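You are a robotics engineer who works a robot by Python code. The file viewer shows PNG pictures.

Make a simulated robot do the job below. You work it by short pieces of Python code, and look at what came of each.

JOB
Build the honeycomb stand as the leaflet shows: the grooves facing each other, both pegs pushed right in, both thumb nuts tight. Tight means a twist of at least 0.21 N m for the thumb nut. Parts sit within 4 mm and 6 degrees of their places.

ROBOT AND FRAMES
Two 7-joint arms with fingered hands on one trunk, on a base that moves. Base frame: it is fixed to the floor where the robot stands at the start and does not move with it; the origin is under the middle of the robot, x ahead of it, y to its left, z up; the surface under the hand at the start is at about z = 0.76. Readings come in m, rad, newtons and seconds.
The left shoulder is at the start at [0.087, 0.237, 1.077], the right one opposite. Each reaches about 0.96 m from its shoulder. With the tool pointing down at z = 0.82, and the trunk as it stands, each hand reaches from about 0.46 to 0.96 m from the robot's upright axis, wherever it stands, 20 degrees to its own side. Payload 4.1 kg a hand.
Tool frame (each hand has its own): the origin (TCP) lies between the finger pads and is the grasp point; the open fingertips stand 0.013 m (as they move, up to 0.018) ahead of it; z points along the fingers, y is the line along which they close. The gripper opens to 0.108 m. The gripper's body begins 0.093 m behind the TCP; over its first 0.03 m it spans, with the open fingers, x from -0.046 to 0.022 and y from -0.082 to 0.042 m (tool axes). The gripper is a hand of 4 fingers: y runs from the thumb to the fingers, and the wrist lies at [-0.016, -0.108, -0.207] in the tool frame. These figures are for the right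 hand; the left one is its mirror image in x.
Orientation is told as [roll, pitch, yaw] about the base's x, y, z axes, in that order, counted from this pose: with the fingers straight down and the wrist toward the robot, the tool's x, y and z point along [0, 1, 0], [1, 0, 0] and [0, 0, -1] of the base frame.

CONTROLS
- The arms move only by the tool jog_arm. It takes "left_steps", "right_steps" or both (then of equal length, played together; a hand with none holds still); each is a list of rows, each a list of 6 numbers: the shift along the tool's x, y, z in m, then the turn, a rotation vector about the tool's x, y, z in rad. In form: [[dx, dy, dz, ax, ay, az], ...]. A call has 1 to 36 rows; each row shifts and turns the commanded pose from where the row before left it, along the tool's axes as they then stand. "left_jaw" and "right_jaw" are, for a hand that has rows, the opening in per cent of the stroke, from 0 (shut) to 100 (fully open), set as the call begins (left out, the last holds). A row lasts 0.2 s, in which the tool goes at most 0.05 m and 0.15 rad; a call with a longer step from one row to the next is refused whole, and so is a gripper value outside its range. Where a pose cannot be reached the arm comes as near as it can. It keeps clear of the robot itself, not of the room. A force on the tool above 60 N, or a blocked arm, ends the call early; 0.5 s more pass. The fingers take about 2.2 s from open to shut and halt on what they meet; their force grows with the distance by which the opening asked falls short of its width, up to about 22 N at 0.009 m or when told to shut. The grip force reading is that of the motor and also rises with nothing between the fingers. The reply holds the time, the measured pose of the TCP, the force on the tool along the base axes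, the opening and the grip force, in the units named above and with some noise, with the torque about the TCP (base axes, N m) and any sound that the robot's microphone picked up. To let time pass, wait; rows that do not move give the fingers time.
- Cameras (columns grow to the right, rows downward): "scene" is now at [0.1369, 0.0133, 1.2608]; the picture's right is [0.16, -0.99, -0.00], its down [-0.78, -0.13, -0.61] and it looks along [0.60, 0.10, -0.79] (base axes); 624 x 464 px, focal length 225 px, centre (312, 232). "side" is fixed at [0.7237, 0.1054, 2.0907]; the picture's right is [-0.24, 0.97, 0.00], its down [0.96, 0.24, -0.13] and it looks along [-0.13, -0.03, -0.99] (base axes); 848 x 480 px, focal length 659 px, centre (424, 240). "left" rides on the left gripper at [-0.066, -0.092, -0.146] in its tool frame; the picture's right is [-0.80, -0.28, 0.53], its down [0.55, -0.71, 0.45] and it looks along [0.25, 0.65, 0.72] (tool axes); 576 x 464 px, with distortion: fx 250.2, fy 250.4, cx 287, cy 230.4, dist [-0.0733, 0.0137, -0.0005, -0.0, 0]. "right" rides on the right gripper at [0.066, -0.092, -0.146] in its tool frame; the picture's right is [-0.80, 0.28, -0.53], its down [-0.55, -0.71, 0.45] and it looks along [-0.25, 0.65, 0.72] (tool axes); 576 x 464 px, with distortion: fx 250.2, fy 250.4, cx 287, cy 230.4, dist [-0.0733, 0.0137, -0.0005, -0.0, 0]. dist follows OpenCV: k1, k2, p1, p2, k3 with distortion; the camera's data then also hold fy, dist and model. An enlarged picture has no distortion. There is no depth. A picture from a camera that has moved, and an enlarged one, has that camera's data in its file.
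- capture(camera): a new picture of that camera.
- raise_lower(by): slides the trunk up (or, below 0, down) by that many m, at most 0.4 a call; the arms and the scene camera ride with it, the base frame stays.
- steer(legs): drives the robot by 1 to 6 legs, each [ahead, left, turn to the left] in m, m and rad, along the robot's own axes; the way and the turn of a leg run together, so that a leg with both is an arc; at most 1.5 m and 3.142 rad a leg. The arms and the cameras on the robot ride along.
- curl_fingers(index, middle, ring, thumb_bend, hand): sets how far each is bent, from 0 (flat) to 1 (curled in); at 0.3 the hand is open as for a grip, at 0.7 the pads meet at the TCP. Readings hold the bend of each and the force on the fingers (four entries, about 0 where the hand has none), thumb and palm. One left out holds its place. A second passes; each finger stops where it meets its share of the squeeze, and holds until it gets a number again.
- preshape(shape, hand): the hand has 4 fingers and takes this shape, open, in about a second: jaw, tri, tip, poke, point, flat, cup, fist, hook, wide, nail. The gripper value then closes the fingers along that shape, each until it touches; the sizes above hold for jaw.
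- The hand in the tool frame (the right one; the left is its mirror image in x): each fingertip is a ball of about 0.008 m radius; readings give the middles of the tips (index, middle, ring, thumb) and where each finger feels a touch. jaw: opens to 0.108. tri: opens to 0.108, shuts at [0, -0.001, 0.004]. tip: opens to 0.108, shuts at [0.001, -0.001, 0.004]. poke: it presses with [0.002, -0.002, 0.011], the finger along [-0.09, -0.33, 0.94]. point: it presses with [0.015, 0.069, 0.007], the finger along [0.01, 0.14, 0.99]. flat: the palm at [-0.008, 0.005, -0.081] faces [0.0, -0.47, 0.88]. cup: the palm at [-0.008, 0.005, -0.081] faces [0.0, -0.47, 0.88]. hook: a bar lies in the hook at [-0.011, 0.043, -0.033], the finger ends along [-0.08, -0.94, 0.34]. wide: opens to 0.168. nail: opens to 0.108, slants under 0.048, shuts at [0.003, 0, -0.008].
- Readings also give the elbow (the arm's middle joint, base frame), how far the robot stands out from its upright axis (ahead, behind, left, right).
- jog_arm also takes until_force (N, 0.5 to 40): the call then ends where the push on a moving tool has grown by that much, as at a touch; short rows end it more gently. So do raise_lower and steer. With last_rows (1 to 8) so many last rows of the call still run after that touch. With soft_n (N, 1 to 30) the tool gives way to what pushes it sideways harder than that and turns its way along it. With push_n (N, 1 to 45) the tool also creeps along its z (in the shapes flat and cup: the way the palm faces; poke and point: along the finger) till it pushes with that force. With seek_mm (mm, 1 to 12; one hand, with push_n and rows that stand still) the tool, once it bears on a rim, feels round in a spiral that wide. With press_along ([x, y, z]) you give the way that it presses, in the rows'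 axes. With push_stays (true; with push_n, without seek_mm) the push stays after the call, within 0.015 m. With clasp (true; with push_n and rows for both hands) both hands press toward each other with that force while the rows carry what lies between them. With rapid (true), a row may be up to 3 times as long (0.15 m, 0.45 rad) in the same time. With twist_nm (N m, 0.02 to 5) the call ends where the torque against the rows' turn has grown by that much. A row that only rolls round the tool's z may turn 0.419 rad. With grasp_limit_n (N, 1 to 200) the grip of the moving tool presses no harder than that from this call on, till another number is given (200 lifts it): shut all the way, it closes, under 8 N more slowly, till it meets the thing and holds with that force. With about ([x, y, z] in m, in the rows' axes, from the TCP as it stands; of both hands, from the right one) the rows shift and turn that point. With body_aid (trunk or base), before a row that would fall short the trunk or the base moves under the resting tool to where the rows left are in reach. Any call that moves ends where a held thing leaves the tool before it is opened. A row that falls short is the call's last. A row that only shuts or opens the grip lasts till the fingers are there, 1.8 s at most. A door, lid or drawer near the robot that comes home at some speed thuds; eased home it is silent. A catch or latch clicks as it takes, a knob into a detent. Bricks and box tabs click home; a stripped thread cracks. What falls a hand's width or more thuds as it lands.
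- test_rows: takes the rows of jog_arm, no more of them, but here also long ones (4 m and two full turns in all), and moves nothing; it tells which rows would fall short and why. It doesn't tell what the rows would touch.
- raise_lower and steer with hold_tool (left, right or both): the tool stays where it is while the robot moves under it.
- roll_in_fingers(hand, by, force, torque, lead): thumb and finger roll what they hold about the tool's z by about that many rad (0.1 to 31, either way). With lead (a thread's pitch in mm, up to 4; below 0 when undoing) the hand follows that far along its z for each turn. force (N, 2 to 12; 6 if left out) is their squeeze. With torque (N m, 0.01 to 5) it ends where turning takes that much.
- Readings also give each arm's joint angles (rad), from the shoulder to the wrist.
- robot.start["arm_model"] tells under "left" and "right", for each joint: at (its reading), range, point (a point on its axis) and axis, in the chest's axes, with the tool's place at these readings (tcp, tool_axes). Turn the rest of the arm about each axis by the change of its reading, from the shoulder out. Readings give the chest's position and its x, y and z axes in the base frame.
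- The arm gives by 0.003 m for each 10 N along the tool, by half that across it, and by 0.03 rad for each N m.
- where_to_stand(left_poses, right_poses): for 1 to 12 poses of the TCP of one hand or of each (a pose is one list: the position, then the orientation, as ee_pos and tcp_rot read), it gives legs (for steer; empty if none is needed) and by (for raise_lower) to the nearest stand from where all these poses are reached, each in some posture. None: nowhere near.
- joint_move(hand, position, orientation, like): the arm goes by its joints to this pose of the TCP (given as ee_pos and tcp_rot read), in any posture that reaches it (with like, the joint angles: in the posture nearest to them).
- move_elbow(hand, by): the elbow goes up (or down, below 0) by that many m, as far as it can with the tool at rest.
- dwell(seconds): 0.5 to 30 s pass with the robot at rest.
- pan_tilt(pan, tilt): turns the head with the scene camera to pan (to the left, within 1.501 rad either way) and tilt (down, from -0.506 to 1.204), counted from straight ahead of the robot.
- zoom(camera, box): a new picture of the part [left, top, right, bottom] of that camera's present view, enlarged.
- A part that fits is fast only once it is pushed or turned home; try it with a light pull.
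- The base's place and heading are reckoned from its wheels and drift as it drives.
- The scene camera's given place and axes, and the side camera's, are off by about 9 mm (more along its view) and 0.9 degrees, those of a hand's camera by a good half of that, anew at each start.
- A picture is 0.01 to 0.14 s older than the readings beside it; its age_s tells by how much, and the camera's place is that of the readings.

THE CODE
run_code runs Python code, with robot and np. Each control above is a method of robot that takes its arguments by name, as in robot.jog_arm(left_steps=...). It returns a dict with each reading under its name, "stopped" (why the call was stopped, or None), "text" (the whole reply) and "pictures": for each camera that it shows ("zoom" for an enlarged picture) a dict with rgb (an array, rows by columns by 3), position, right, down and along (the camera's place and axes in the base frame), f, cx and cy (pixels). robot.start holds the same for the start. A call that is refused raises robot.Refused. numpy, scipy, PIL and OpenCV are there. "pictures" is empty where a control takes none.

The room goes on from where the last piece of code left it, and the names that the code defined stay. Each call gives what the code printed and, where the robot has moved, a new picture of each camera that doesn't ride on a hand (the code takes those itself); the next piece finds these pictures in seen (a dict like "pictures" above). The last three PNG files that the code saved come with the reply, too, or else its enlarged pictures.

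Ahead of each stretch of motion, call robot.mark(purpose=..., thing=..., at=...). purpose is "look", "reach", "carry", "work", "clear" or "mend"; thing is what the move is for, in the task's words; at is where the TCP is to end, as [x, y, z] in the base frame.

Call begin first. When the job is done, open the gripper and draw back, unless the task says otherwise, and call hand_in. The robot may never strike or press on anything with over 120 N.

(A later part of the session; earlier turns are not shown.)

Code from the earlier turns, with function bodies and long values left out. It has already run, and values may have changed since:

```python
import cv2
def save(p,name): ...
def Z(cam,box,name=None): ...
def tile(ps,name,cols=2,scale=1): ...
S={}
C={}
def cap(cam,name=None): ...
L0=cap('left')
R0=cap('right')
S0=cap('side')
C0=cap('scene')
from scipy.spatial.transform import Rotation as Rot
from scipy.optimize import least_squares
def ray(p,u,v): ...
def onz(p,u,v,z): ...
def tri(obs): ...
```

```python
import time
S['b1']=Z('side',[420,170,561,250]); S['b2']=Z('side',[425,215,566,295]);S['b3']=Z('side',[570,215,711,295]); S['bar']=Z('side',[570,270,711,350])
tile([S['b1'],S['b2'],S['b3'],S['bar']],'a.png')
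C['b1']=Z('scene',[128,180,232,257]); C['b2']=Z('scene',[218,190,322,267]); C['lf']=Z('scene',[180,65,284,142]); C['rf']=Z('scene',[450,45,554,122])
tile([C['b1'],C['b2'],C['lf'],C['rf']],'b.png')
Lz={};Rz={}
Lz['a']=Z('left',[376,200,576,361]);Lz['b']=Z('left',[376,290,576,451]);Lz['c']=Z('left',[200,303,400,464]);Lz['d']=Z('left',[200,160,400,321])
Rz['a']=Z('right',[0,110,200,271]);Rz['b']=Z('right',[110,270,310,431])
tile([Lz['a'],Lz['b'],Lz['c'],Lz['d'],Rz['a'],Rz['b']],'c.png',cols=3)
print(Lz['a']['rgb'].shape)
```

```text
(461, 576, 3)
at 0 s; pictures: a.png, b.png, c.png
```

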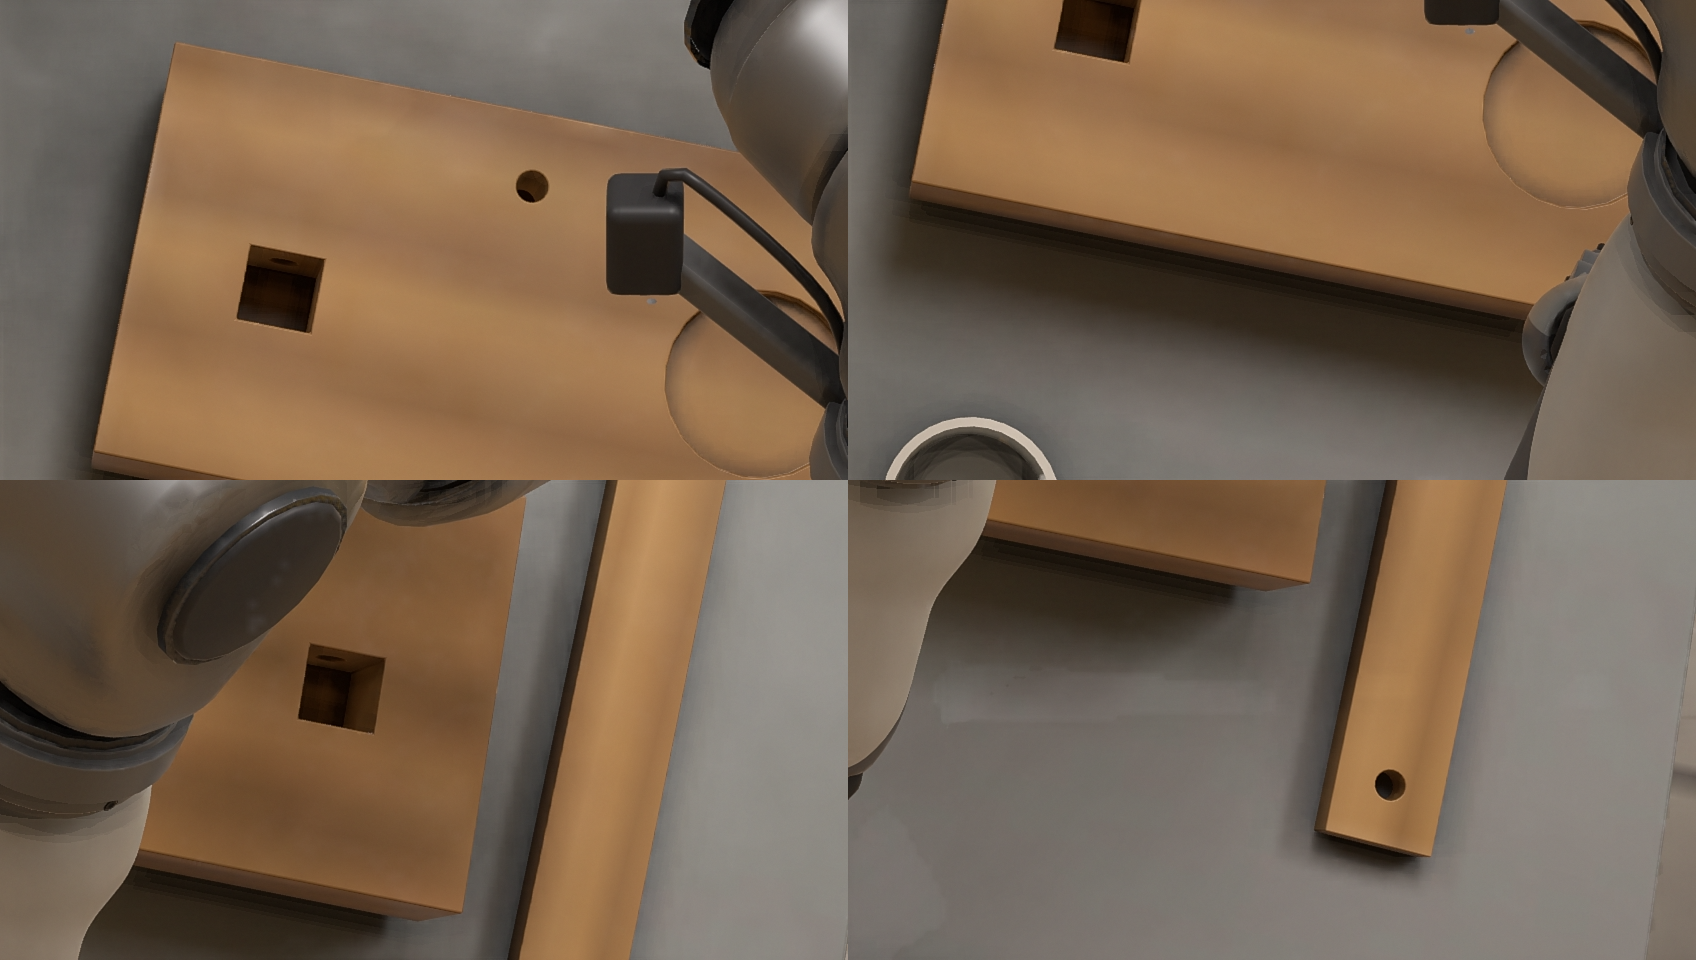

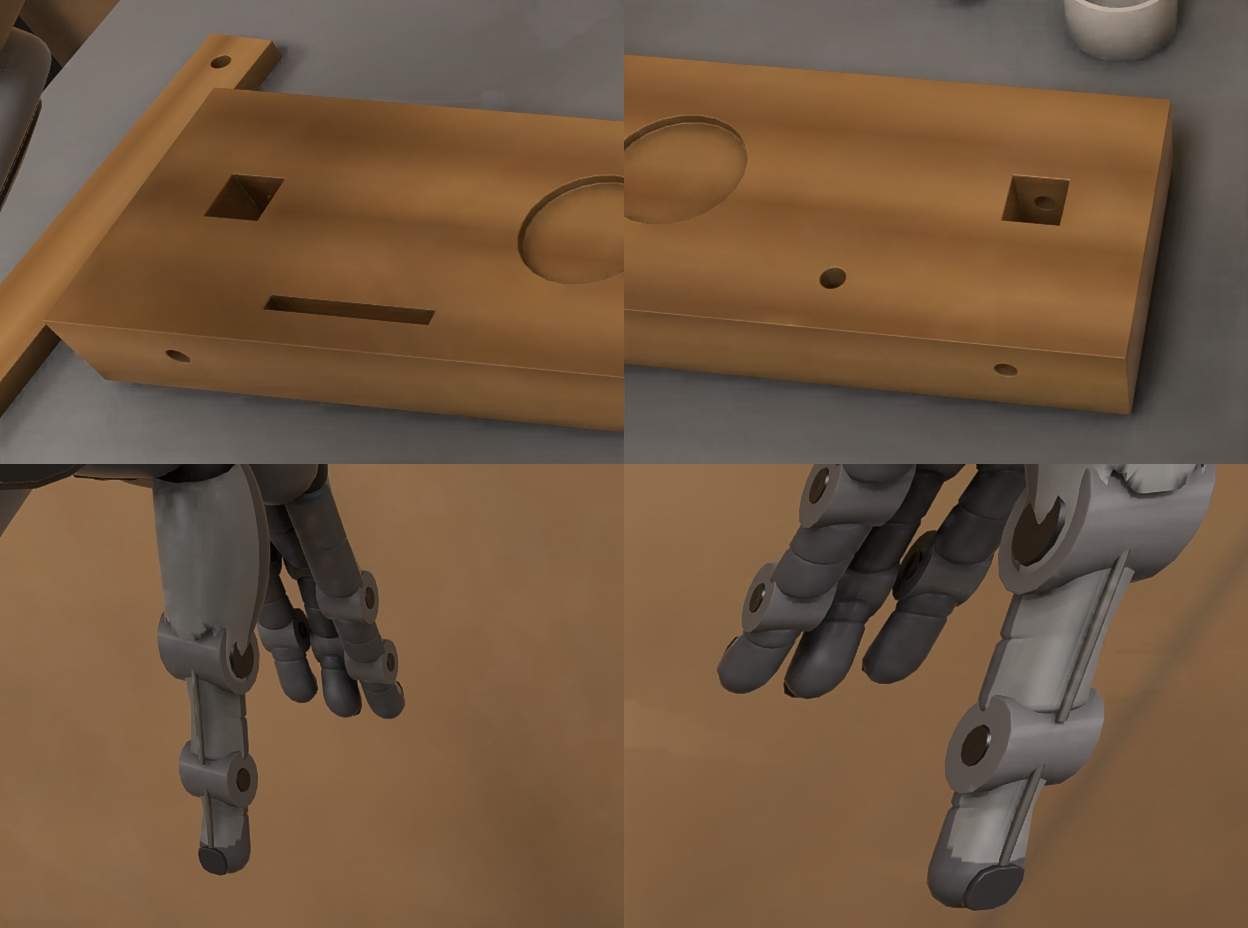

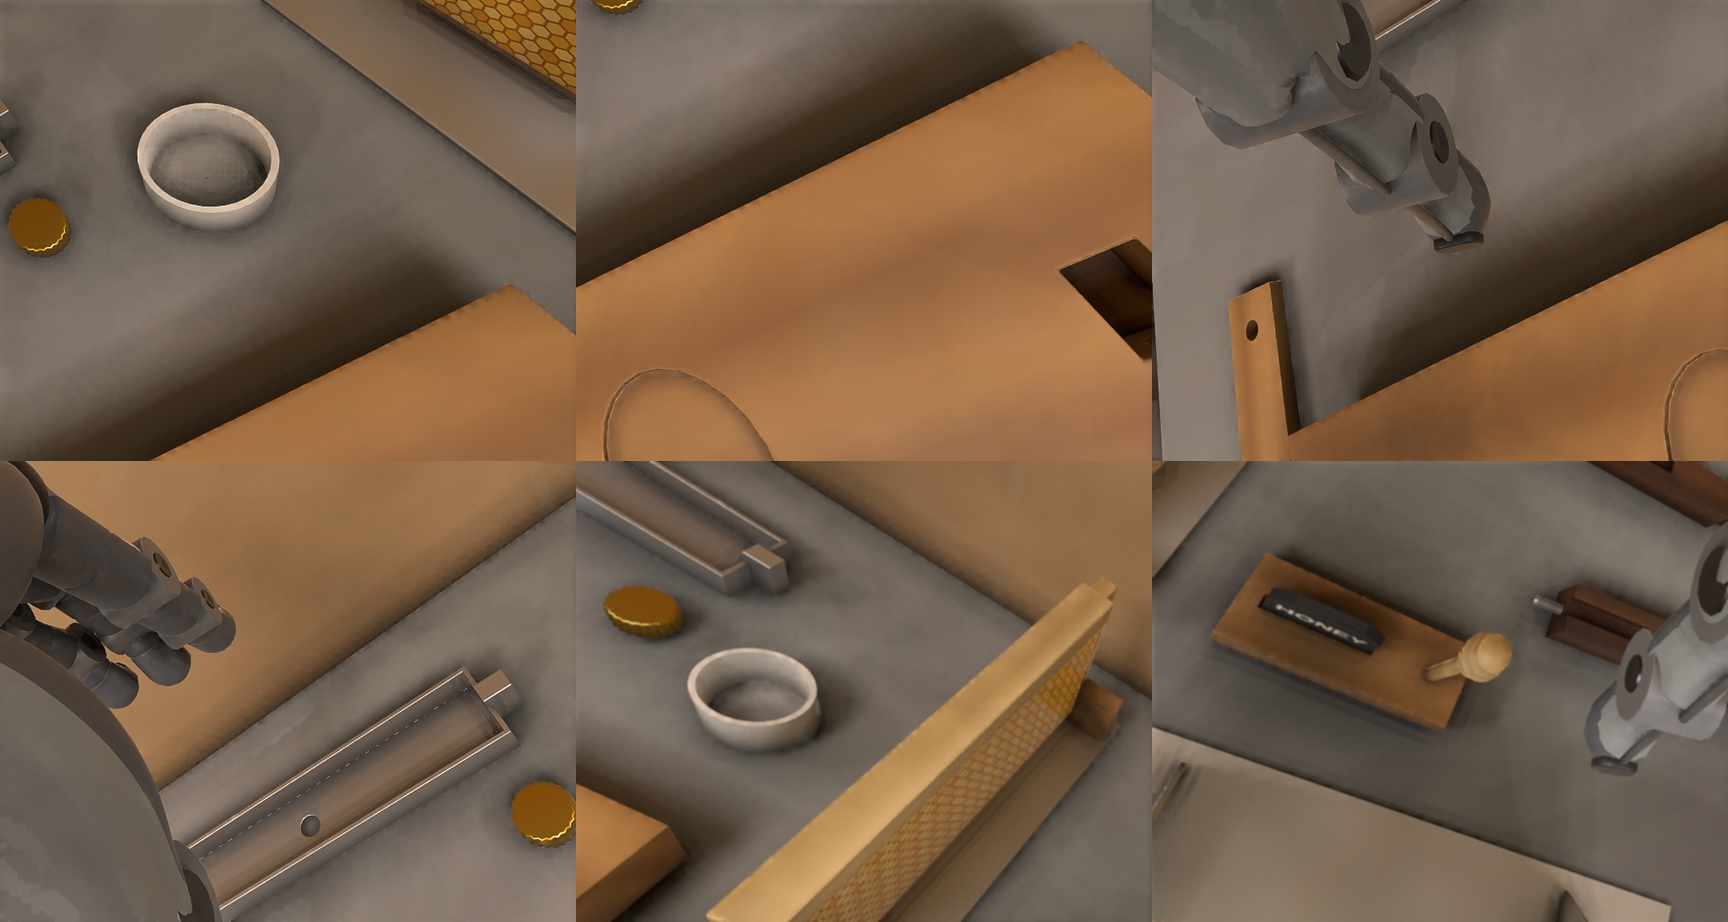

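```python
CAMS=['side','scene','left','right']
cal={c:np.zeros(6) for c in CAMS}
def tagp(p,cam): p['cam']=cam; return p
for d,c in ((S,'side'),(C,'scene'),(Lz,'left'),(Rz,'right')):
    for p in d.values(): p['cam']=c
for p,c in ((S0,'side'),(C0,'scene'),(L0,'left'),(R0,'right')): p['cam']=c
def Z(cam,box,name=None):
    r=robot.zoom(camera=cam,box=[int(b) for b in box]); p=r['pictures']['zoom']; p['cam']=cam
    if name: save(p,name)
    return p
def cap(cam,name=None):
    r=robot.capture(camera=cam); p=r['pictures'][cam]; p['cam']=cam
    if name: save(p,name)
    return p
def campose(p,cl=None):
    cl=cl or cal
    if '_R' not in p:
        M=np.array([p['right'],p['down'],p['along']]).T; U,_,Vt=np.linalg.svd(M); p['_R']=U@Vt
    c=cl[p['cam']]
    return np.array(p['position'])+p['_R']@c[:3], p['_R']@Rot.from_rotvec(c[3:]).as_matrix()
def proj(p,X,cl=None):
    o,R=campose(p,cl); Y=(np.atleast_2d(X)-o)@R
    x=Y[:,0]/Y[:,2]; y=Y[:,1]/Y[:,2]
    if 'dist' in p:
        k1,k2,p1,p2,k3=p['dist']; r2=x*x+y*y; g=1+k1*r2+k2*r2*r2
        x,y=x*g+2*p1*x*y+p2*(r2+2*x*x), y*g+p1*(r2+2*y*y)+2*p2*x*y
    out=np.c_[p['cx']+p['f']*x,p['cy']+p.get('fy',p['f'])*y]
    return out[0] if np.ndim(X)==1 else out
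def ray(p,u,v):
    if 'dist' in p:
        K=np.array([[p['f'],0,p['cx']],[0,p['fy'],p['cy']],[0,0,1]])
        x,y=cv2.undistortPoints(np.array([[[u,v]]],float),K,np.array(p['dist'],float))[0,0]
    else:
        x=(u-p['cx'])/p['f']; y=(v-p['cy'])/p['f']
    o,R=campose(p); d=R@np.array([x,y,1.]); return o,d/np.linalg.norm(d)
R0m=np.array([[0,1,0],[1,0,0],[0,0,-1.]]).T
def rpy2R(r): return Rot.from_euler('xyz',r).as_matrix()@R0m
def R2rpy(R): return Rot.from_matrix(R@R0m.T).as_euler('xyz')
st=robot.start
def tips(st,h): return np.array(st[h+'_ee_pos'])+np.array(st[h+'_fingertips'])@rpy2R(st[h+'_tcp_rot']).T
OBS=[]  # name,pic,u,v,sigma
def ob(n,p,u,v,s=1.5): OBS.append((n,p,u,v,s))
KN={}
for h in ('left','right'):
    for i,t in enumerate(tips(st,h)): KN[h+str(i)]=t
for n,u,v in [('NR',175,42.5),('FR',95,451),('m1NR',251,244),('m1NL',326,259),('m1FL',311,333),('m1FR',236,319),('dh',532.5,186)]: ob(n,S['b1'],u,v,1)
for n,u,v in [('m2NR',310,643.5),('m2NL',385.5,658),('m2FL',374,733),('m2FR',298,718),('FL',462,912)]: ob(n,S['b3'],u,v-480,1)
for n,u,v in [('barh1',1390,785),('barFR',1324,829),('barFL',1431,856)]: ob(n,S['bar'],u-848,v-480,1)
for n,u,v in [('FL',215,88),('NL',45,321),('m2FL',233,174),('m2FR',284,179),('m2NR',258,220),('m2NL',204,215),('barh1',220.5,62),('barFL',212,34),('barFR',273,40),('sFL',273,295),('sFR',435,310.5),('sNR',429,324.5),('sNL',264,309),('ph2',177.5,356),('NLb',106,379)]: ob(n,C['b1'],u,v,1)
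for n,u,v in [('FR',1170,100),('NR',1126,358),('m1FL',1013,176),('m1FR',1070,180),('m1NR',1061,225.5),('m1NL',1002,221),('dh',832.5,278),('ph1',1005.5,370),('NRb',1131,415)]: ob(n,C['b2'],u-624,v,1)
ob('cup',S['cup'],1126-848,699-480,1);ob('cup',C['trough'],527,744-464,1.5);ob('cup',Lz['a'],208,157,2);ob('cup',Rz['a'],753-576,685-461,2)
ob('nut1',S['cup'],1425-848,842-480,1);ob('nut1',C['trough'],400,738-464,1.5);ob('nut1',Lz['a'],38,225,2);ob('nut1',Rz['a'],642-576,607-461,2)
ob('FR',Lz['b'],1081-576,40,2);ob('m1FL',Lz['b'],1059-576,270,1.5);ob('m1FR',Lz['b'],1135-576,238,1.5);ob('FR',Rz['a'],667-576,826-461,2)
ob('barh1',Lz['c'],1252-1152,329,1.5);ob('barFL',Lz['c'],1228-1152,299,2);ob('barFR',Lz['c'],1270-1152,281,2)
ob('thole',Lz['d'],310,826-461,1.5);ob('thole',S['trough'],399,732-480,1)
# fingertips
for n,u,v in [('left3',226,851),('left0',385,699),('left1',342,697),('left2',299,683)]: ob(n,C['lf'],u,v-464,4)
for n,u,v in [('right3',968,873),('right0',745,666),('right1',815,669),('right2',890,656)]: ob(n,C['rf'],u-624,v-464,5)
for n,p in (('lf',C['lf']),('rf',C['rf'])): print(n,[proj(p,KN[('left' if n=='lf' else 'right')+str(i)]).round() for i in range(4)])
for i in range(4): print('L',proj(Lz['d'],KN['left%d'%i]).round(),proj(Lz['c'],KN['left%d'%i]).round(),'side',proj(S['trough'],KN['left%d'%i]).round(),proj(S['postA'],KN['right%d'%i]).round(),'R',proj(Rz['b'],KN['right%d'%i]).round())
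```

```text
lf [array([382., 245.]), array([338., 242.]), array([295., 228.]), array([222., 391.])]
rf [array([ 98., 229.]), array([169., 231.]), array([247., 217.]), array([317., 428.])]
L [216. 162.] [ 220. -225.] side [352.  73.] [727. 153.] R [ 534. -130.]
L [169. 193.] [ 176. -196.] side [406.  92.] [673. 145.] R [ 579. -101.]
L [119. 217.] [ 131. -174.] side [458. 104.] [622. 128.] R [626. -78.]
L [301. 598.] [298. 178.] side [ 474. -257.] [ 772. -181.] R [461. 278.]
at 0 s; pictures: none, as the robot has not moved
```

```python
for n,u,v in [('left0',213,169),('left1',167,199),('left2',116,224)]: ob(n,Lz['d'],u,v,4)
ob('left3',Lz['c'],1455-1152,205,8)
ob('right3',Rz['b'],1618-1152,738-461,8)
LEVEL=[['NR','FR','FL','NL','m1NR','m1NL','m1FL','m1FR','m2NR','m2NL','m2FL','m2FR','dh','sFL','sFR','sNR','sNL'],['barh1','barFL','barFR']]
KNs={}
PT={}
def BA(verbose=True,extra=None):
    global cal,PT
    names=[]
    for n,*_ in OBS:
        if n not in KN and n not in names: names.append(n)
    cnt={n:len(set(tuple(np.round(o[1]['position'],2)) for o in OBS if o[0]==n)) for n in names}
    lev={n:i for i,g in enumerate(LEVEL) for n in g}
    names=[n for n in names if cnt[n]>=2 or n in lev]
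    X0=[]
    for n in names:
        oo=[(o[1],o[2],o[3]) for o in OBS if o[0]==n]
        X0.append(tri(oo)[0] if cnt[n]>=2 else onz(*oo[0],0.805))
    idx={n:i for i,n in enumerate(names)}
    use=[o for o in OBS if o[0] in idx or o[0] in KN]
    sig={'side':[.004,.004,.008,.009,.009,.009],'scene':[.004,.004,.008,.009,.009,.009],'left':[.003,.003,.004,.005,.005,.005],'right':[.003,.003,.004,.005,.005,.005]}
    def f(x,det=False):
        cl={c:x[6*i:6*i+6] for i,c in enumerate(CAMS)}; X=x[24:24+3*len(names)].reshape(-1,3); zs=x[24+3*len(names):]
        r=[cl[c]/sig[c] for c in CAMS]; rr=[]
        for n,p,u,v,s in use:
            P=X[idx[n]] if n in idx else KN[n]
            e=(proj(p,P,cl)-[u,v]); r.append(e/s); rr.append((n,p['cam'],e.round(1)))
        r.append([(X[idx[n],2]-zs[lev[n]])/0.0002 for n in names if n in lev])
        if extra: r.append(extra({n:X[idx[n]] for n in names},zs))
        return rr if det else np.concatenate(r)
    x0=np.r_[np.concatenate([cal[c] for c in CAMS]),np.ravel(X0),[0.8]*len(LEVEL)]
    s=least_squares(f,x0,x_scale=0.01,loss='soft_l1',f_scale=2)
    x=s.x; cal={c:x[6*i:6*i+6].copy() for i,c in enumerate(CAMS)}
    PT={n:x[24+3*i:27+3*i].copy() for n,i in idx.items()}
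    cov=np.linalg.pinv(s.jac.T@s.jac); sd=np.sqrt(np.diag(cov))
    if verbose:
        print('cost',s.cost,len(use))
        for i,c in enumerate(CAMS): print(c,cal[c],sd[6*i:6*i+6])
        print('big',[(a,b,tuple(c)) for (a,b,c),o in zip(f(x,True),use) if np.abs(c).max()>2*o[4]])
    return {n:sd[24+3*i:27+3*i] for n,i in idx.items()}
sd=BA()
for n in PT: print(n,PT[n],sd[n])
```

```text
cost 13.321557434505994 65
side [-0.0006 -0.0007 -0.0091  0.0031  0.0049  0.0048] [0.0037 0.0038 0.0045 0.0031 0.0029 0.0028]
scene [-0.0012 -0.0001  0.003  -0.0048 -0.0046  0.0035] [0.002  0.0017 0.0011 0.0033 0.0025 0.0023]
left [-0.0005 -0.002   0.0022  0.0024  0.0044 -0.0032] [0.0011 0.0011 0.0017 0.0038 0.0038 0.0028]
right [-0.0004 -0.0006 -0.0014  0.0002  0.0007  0.003 ] [0.0016 0.0017 0.0023 0.0041 0.0037 0.0038]
big []
NR [0.4192 0.0878 0.8106] [0.0013 0.001  0.0021]
FR [0.5591 0.0939 0.8106] [0.0016 0.0007 0.0021]
m1NR [0.4797 0.1277 0.8106] [0.0014 0.001  0.0021]
m1NL [0.4786 0.153  0.8106] [0.0014 0.001  0.0021]
m1FL [0.5039 0.154  0.8106] [0.0015 0.001  0.0021]
m1FR [0.5052 0.129  0.8106] [0.0015 0.0009 0.0021]
dh [0.4385 0.2143 0.8106] [0.0013 0.0013 0.0021]
m2NR [0.4666 0.4491 0.8106] [0.0015 0.0022 0.0021]
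m2NL [0.4654 0.4742 0.8106] [0.0015 0.0023 0.0021]
m2FL [0.4906 0.4753 0.8106] [0.0016 0.0023 0.0021]
m2FR [0.4915 0.4503 0.8106] [0.0016 0.0021 0.0021]
FL [0.5414 0.5147 0.8106] [0.0018 0.0024 0.0021]
barh1 [0.5959 0.5664 0.7711] [0.002  0.0028 0.0025]
barFR [0.6156 0.5477 0.7712] [0.0021 0.0027 0.0025]
barFL [0.6159 0.584  0.7711] [0.0021 0.0028 0.0025]
NL [0.4012 0.5074 0.8106] [0.0015 0.0027 0.0021]
sFL [0.4288 0.4203 0.8106] [0.0014 0.0022 0.0021]
sFR [0.4317 0.3487 0.8106] [0.0014 0.0019 0.0021]
sNR [0.4245 0.3478 0.8106] [0.0013 0.0019 0.0021]
sNL [0.4213 0.4201 0.8106] [0.0014 0.0022 0.0021]
cup [0.6578 0.1374 0.7968] [0.002  0.0008 0.0025]
nut1 [0.6752 0.2254 0.7757] [0.0021 0.0011 0.0026]
thole [0.743  0.3528 0.7635] [0.0025 0.0018 0.0036]
at 0 s; pictures: none, as the robot has not moved
```

```python
S['pA1']=Z('side',[92,195,192,252]);S['pA2']=Z('side',[170,203,270,260]);S['pB1']=Z('side',[138,275,238,332]);S['pB2']=Z('side',[210,288,310,345])
tile([S['pA1'],S['pA2'],S['pB1'],S['pB2']],'a.png')
C['pB']=Z('scene',[385,140,495,222]); Rz['pB']=Z('right',[200,200,340,313]); Rz['pA']=Z('right',[230,290,370,403]); Rz['h']=Z('right',[115,280,245,385])
tile([C['pB'],Rz['pB'],Rz['pA'],Rz['h']],'b.png')
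```

```text
at 0 s; pictures: a.png, b.png
```

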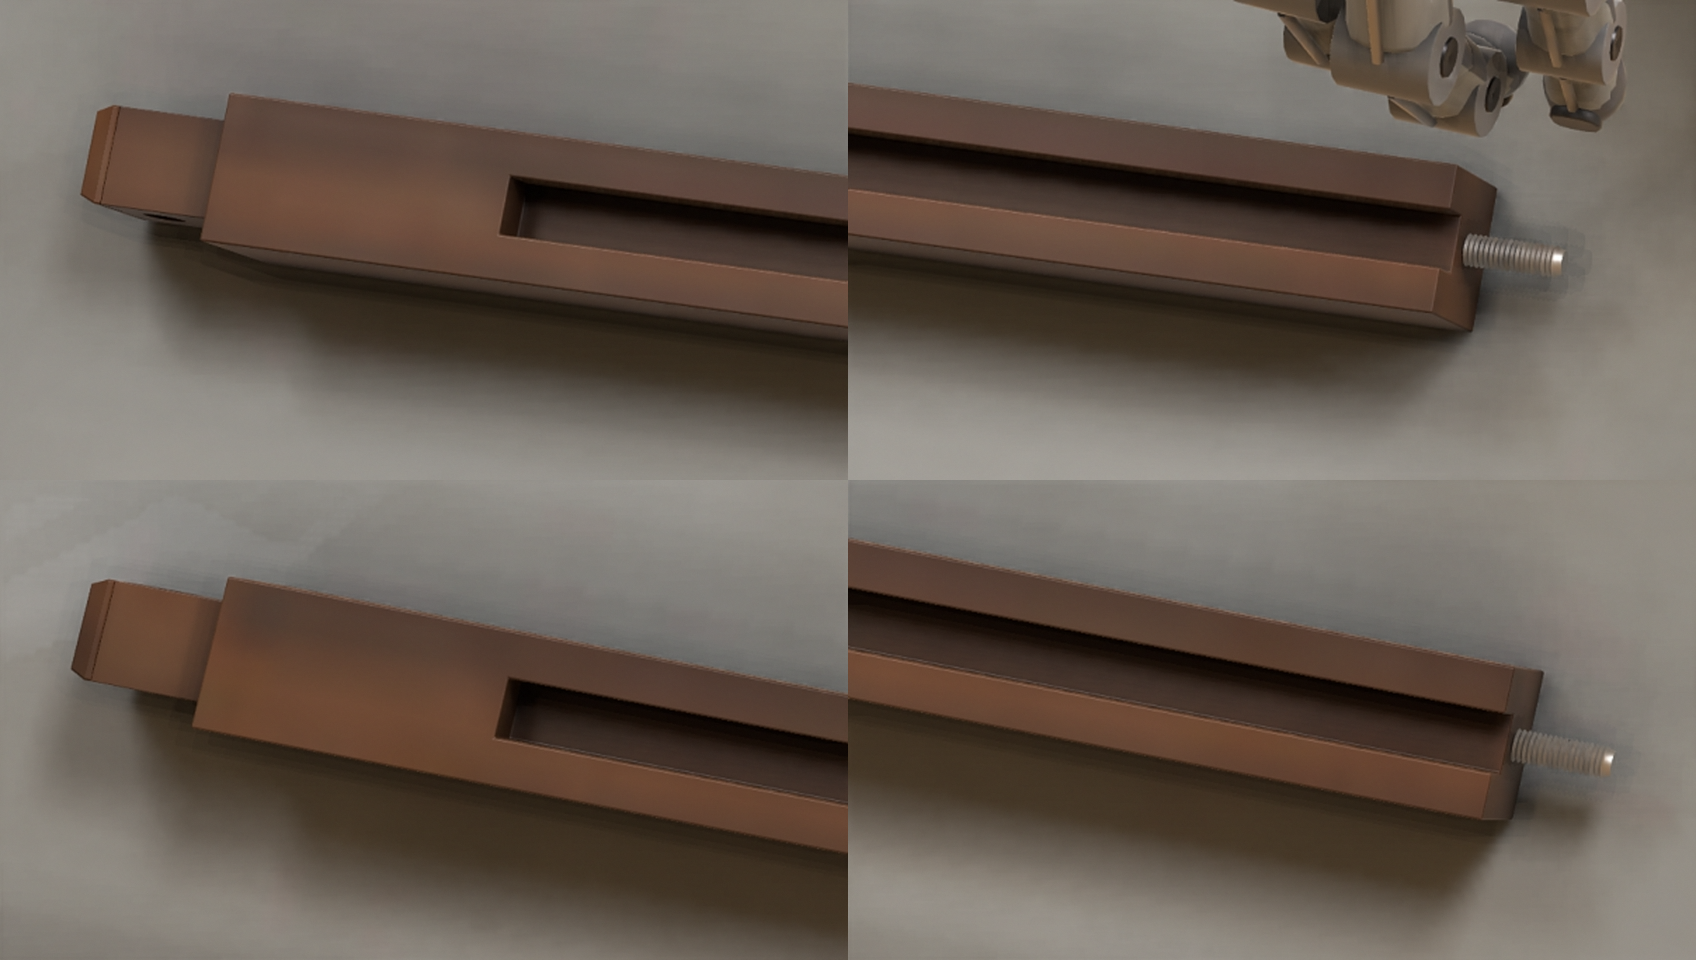

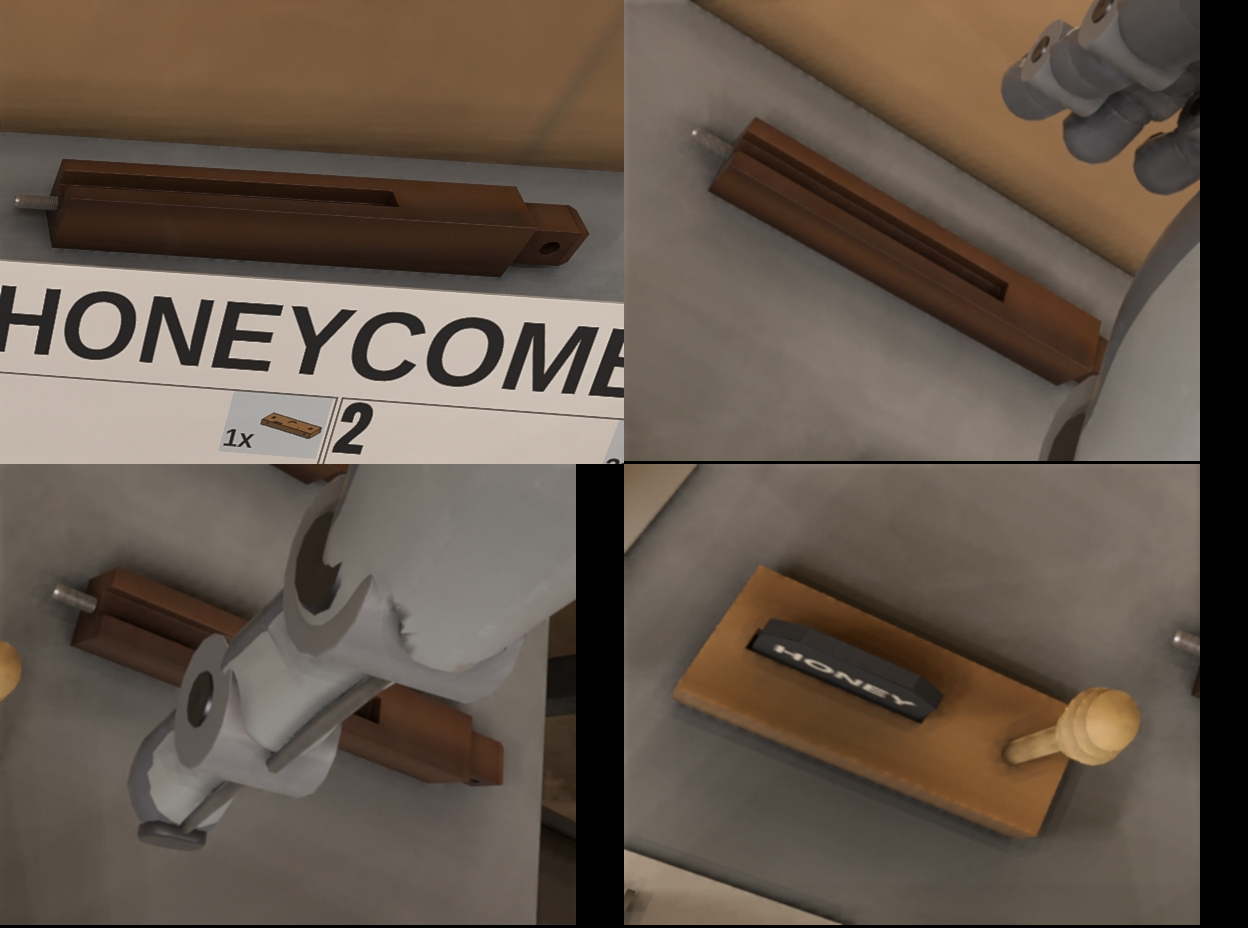

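```python
for n,u,v in [('A_tN',231,93),('A_tF',202,240),('A_gN',511,176),('A_gF',499,235),('A_eN',119,106),('A_eF',100,204)]: ob(n,S['pA1'],u,v,1)
for n,u,v in [('A_sN',1457,165),('A_sF',1432,312),('A_sNb',1498,189),('A_sFb',1473,332),('A_stud',1561,263)]: ob(n,S['pA2'],u-848,v,1)
for n,u,v in [('B_tN',229,577),('B_tF',192,726),('B_gN',509,678),('B_gF',495,738),('B_eN',113,580),('B_eF',89,680)]: ob(n,S['pB1'],u,v-480,1)
for n,u,v in [('B_sN',1513,667),('B_sF',1481,818),('B_sNb',1544,671),('B_stud',1611,763)]: ob(n,S['pB2'],u-848,v-480,1)
for n,u,v in [('B_sF',63,159),('B_sN',63,197),('B_sNb',53,247),('B_tF',516,187),('B_tN',532,227),('B_tNb',500,276),('B_stud',16,201),('B_gF',393,192),('B_gN',399,206),('B_eF',569,205),('B_eN',582,233)]: ob(n,C['pB'],u,v,1.5)
for n,u,v in [('B_sF',756,118),('B_sNb',710,190),('B_tF',1100,322),('B_tNb',1058,384),('B_stud',694,133),('B_gF',1007,283),('B_gN',1004,301)]: ob(n,Rz['pB'],u-624,v,2)
for n,u,v in [('A_sF',118,569),('A_sNb',72,645),('A_stud',56,594),('A_tF',471,717),('A_sN',100,641)]: ob(n,Rz['pA'],u,v-464,2.5)
for n,u,v in [('hFL',761,566),('hNL',676,688),('hNR',1037,832)]: ob(n,Rz['h'],u-624,v-464,2.5)
ob('dipbase',Rz['h'],1014-624,752-464,3);ob('dipbase',S['hold'],236,717-480,2)
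ob('hNL',S['hold'],597,721-480,1.5);ob('hFL',S['hold'],570,858-480,2)
ob('diptop',Rz['h'],1110-624,722-464,4);ob('diptop',S['hold'],163,652-480,3)
LEVEL+= [['A_tN','A_tF','A_gN','A_gF','A_sN','A_sF','B_tN','B_tF','B_gN','B_gF','B_sN','B_sF'],['A_sNb','A_sFb','B_sNb','B_tNb']]
sd=BA()
for n in PT: print(n,PT[n],sd[n])
```

```text
cost 33.97806034964969 115
side [-0.0004 -0.0009 -0.0103  0.0031  0.0047  0.005 ] [0.0033 0.0036 0.004  0.003  0.0026 0.0024]
scene [-0.0006 -0.0008  0.0029 -0.0062 -0.0057  0.0038] [0.0015 0.0016 0.0011 0.003  0.0019 0.002 ]
left [-0.0005 -0.0021  0.0019  0.0022  0.0041 -0.0028] [0.0011 0.001  0.0016 0.0038 0.0037 0.0026]
right [-0.0007 -0.0027 -0.0053 -0.0004  0.006  -0.0016] [0.0014 0.0016 0.0013 0.0035 0.0027 0.0024]
big [('B_sN', 'scene', (np.float64(6.9), np.float64(1.4))), ('B_tN', 'scene', (np.float64(4.4), np.float64(1.0)))]
NR [0.4189 0.0878 0.8108] [0.0012 0.0009 0.002 ]
FR [0.5589 0.094  0.8108] [0.0016 0.0007 0.002 ]
m1NR [0.4795 0.1277 0.8108] [0.0013 0.0009 0.002 ]
m1NL [0.4784 0.153  0.8108] [0.0013 0.001  0.002 ]
m1FL [0.5037 0.154  0.8108] [0.0014 0.0009 0.002 ]
m1FR [0.505  0.129  0.8108] [0.0014 0.0009 0.002 ]
dh [0.4383 0.2143 0.8108] [0.0012 0.0013 0.002 ]
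m2NR [0.4664 0.4493 0.8108] [0.0015 0.0022 0.002 ]
m2NL [0.4653 0.4745 0.8108] [0.0015 0.0023 0.0021]
m2FL [0.4905 0.4756 0.8108] [0.0016 0.0023 0.0021]
m2FR [0.4914 0.4505 0.8108] [0.0016 0.0021 0.0021]
FL [0.5413 0.515  0.8108] [0.0018 0.0024 0.0021]
barh1 [0.5958 0.5668 0.7711] [0.002  0.0027 0.0025]
barFR [0.6155 0.5481 0.7712] [0.0021 0.0026 0.0025]
barFL [0.6158 0.5844 0.7711] [0.0022 0.0028 0.0025]
NL [0.4011 0.5078 0.8108] [0.0015 0.0027 0.0021]
sFL [0.4287 0.4206 0.8108] [0.0014 0.0022 0.0021]
sFR [0.4316 0.3488 0.8108] [0.0014 0.0019 0.0021]
sNR [0.4244 0.348  0.8108] [0.0013 0.0019 0.0021]
sNL [0.4212 0.4204 0.8108] [0.0014 0.0022 0.0021]
cup [0.6577 0.1375 0.7968] [0.0019 0.0008 0.0025]
nut1 [0.6751 0.2255 0.7755] [0.0021 0.0011 0.0026]
thole [0.743  0.353  0.7633] [0.0025 0.0018 0.0036]
A_tN [ 0.6302 -0.5423  0.7957] [0.0024 0.0027 0.0024]
A_tF [ 0.6658 -0.5385  0.7957] [0.0025 0.0027 0.0024]
A_gN [ 0.6337 -0.4718  0.7957] [0.0023 0.0024 0.0024]
A_gF [ 0.648  -0.4704  0.7957] [0.0023 0.0024 0.0024]
A_sN [ 0.6042 -0.2938  0.7957] [0.002  0.0016 0.0024]
A_sF [ 0.6396 -0.2899  0.7957] [0.0021 0.0015 0.0024]
A_sNb [ 0.6045 -0.2931  0.761 ] [0.002  0.0016 0.0027]
A_sFb [ 0.6398 -0.2894  0.761 ] [0.0021 0.0016 0.0027]
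A_stud [ 0.6194 -0.2695  0.7743] [0.002  0.0018 0.0042]
B_tN [ 0.7635 -0.4068  0.7957] [0.0026 0.0022 0.0024]
B_tF [ 0.7989 -0.4053  0.7957] [0.0028 0.0022 0.0024]
B_gN [ 0.7707 -0.3365  0.7957] [0.0026 0.0018 0.0024]
B_gF [ 0.7848 -0.3358  0.7957] [0.0027 0.0018 0.0024]
B_eN [ 0.7708 -0.4355  0.7899] [0.0027 0.0023 0.0026]
B_eF [ 0.7946 -0.4341  0.7903] [0.0028 0.0024 0.0027]
B_sN [ 0.7508 -0.1571  0.7957] [0.0024 0.001  0.0024]
B_sF [ 0.7862 -0.1553  0.7957] [0.0025 0.0011 0.0024]
B_sNb [ 0.7506 -0.1568  0.761 ] [0.0024 0.0011 0.0027]
B_stud [ 0.7674 -0.1325  0.7777] [0.0025 0.001  0.0026]
B_tNb [ 0.7641 -0.4065  0.761 ] [0.0031 0.0024 0.0027]
hFL [ 0.5629 -0.091   0.7883] [0.0017 0.001  0.004 ]
hNL [ 0.513  -0.0932  0.7921] [0.0016 0.001  0.004 ]
dipbase [ 0.5421 -0.2185  0.7923] [0.0018 0.0017 0.0049]
diptop [ 0.5421 -0.2202  0.902 ] [0.0017 0.0019 0.0048]
at 0 s; pictures: none, as the robot has not moved
```

```python
AM=st['arm_model']
def rotm(a,t):
    a=a/np.linalg.norm(a); K=np.array([[0,-a[2],a[1]],[a[2],0,-a[0]],[-a[1],a[0],0]]); return np.eye(3)+np.sin(t)*K+(1-np.cos(t))*K@K
ARM={h:{k:np.array(v,float) for k,v in AM[h].items()} for h in ('left','right')}
def fk(h,q,ch):
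    A=ARM[h]; R=ch[1].copy(); t=ch[0].copy(); P=[];Ax=[]
    for i in range(7):
        p=R@A['point'][i]+t; a=R@A['axis'][i]; P.append(p);Ax.append(a)
        Q=rotm(a,q[i]-A['at'][i]); R=Q@R; t=Q@(t-p)+p
    return R@A['tcp']+t, R@A['tool_axes'].T, np.array(P), np.array(Ax)
def chest(s): return np.array(s['chest position']),np.array(s['chest axes']).T
for h in ARM:
    p,R,P,Ax=fk(h,st[h+'_joint angles'],chest(st)); print(h,p,R2rpy(R),st[h+'_ee_pos']); print(P)
r=robot.test_rows(right_steps=[[0.0,0,0.1,0,0,0],[0,0,0,0,0,3.0]]); print(r['text']); print(r.keys())
r=robot.where_to_stand(left_poses=[[0.30,0.22,0.79,0,0,0]]); print(r['text'])
tile([Z('scene',[0,280,312,464]),Z('scene',[312,280,624,464]),Z('scene',[0,100,200,300]),Z('scene',[200,340,424,464])],'a.png')
tile([Z('side',[0,0,424,240]),Z('side',[424,0,848,240]),Z('side',[330,0,570,136]),Z('side',[600,200,848,480])],'b.png')
```

```text
left [0.6212 0.2811 1.0157] [-0.0014 -0.0027  0.0011] [0.6261, 0.2824, 1.0137]
[[0.0702 0.1655 1.0685]
 [0.0874 0.2366 1.0766]
 [0.1662 0.3095 1.0359]
 [0.3717 0.4671 0.9599]
 [0.4245 0.406  1.0349]
 [0.5124 0.2974 1.2223]
 [0.5456 0.2974 1.1785]]
right [ 0.5431 -0.186   1.1176] [ 0.0006 -0.0044 -0.0003] [0.5471, -0.1856, 1.1148]
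[[ 0.0702 -0.1658  1.0685]
 [ 0.0919 -0.2332  1.0888]
 [ 0.1661 -0.3174  1.1129]
 [ 0.3558 -0.4944  1.1871]
 [ 0.4116 -0.4227  1.2498]
 [ 0.434  -0.2023  1.324 ]
 [ 0.4673 -0.2022  1.2803]]
every row is in reach
right fingertips at the last pose, as now bent (base frame): [[0.487, -0.203, 1.011], [0.483, -0.185, 1.011], [0.481, -0.167, 1.015], [0.606, -0.17, 1.013]]
dict_keys(['stopped', 'text', 'every row is in reach', 'right fingertips at the last pose, as now bent (base frame)', 'pictures'])
legs: []
by: 0.2
at 0 s; pictures: scene, side, a.png, b.png
```

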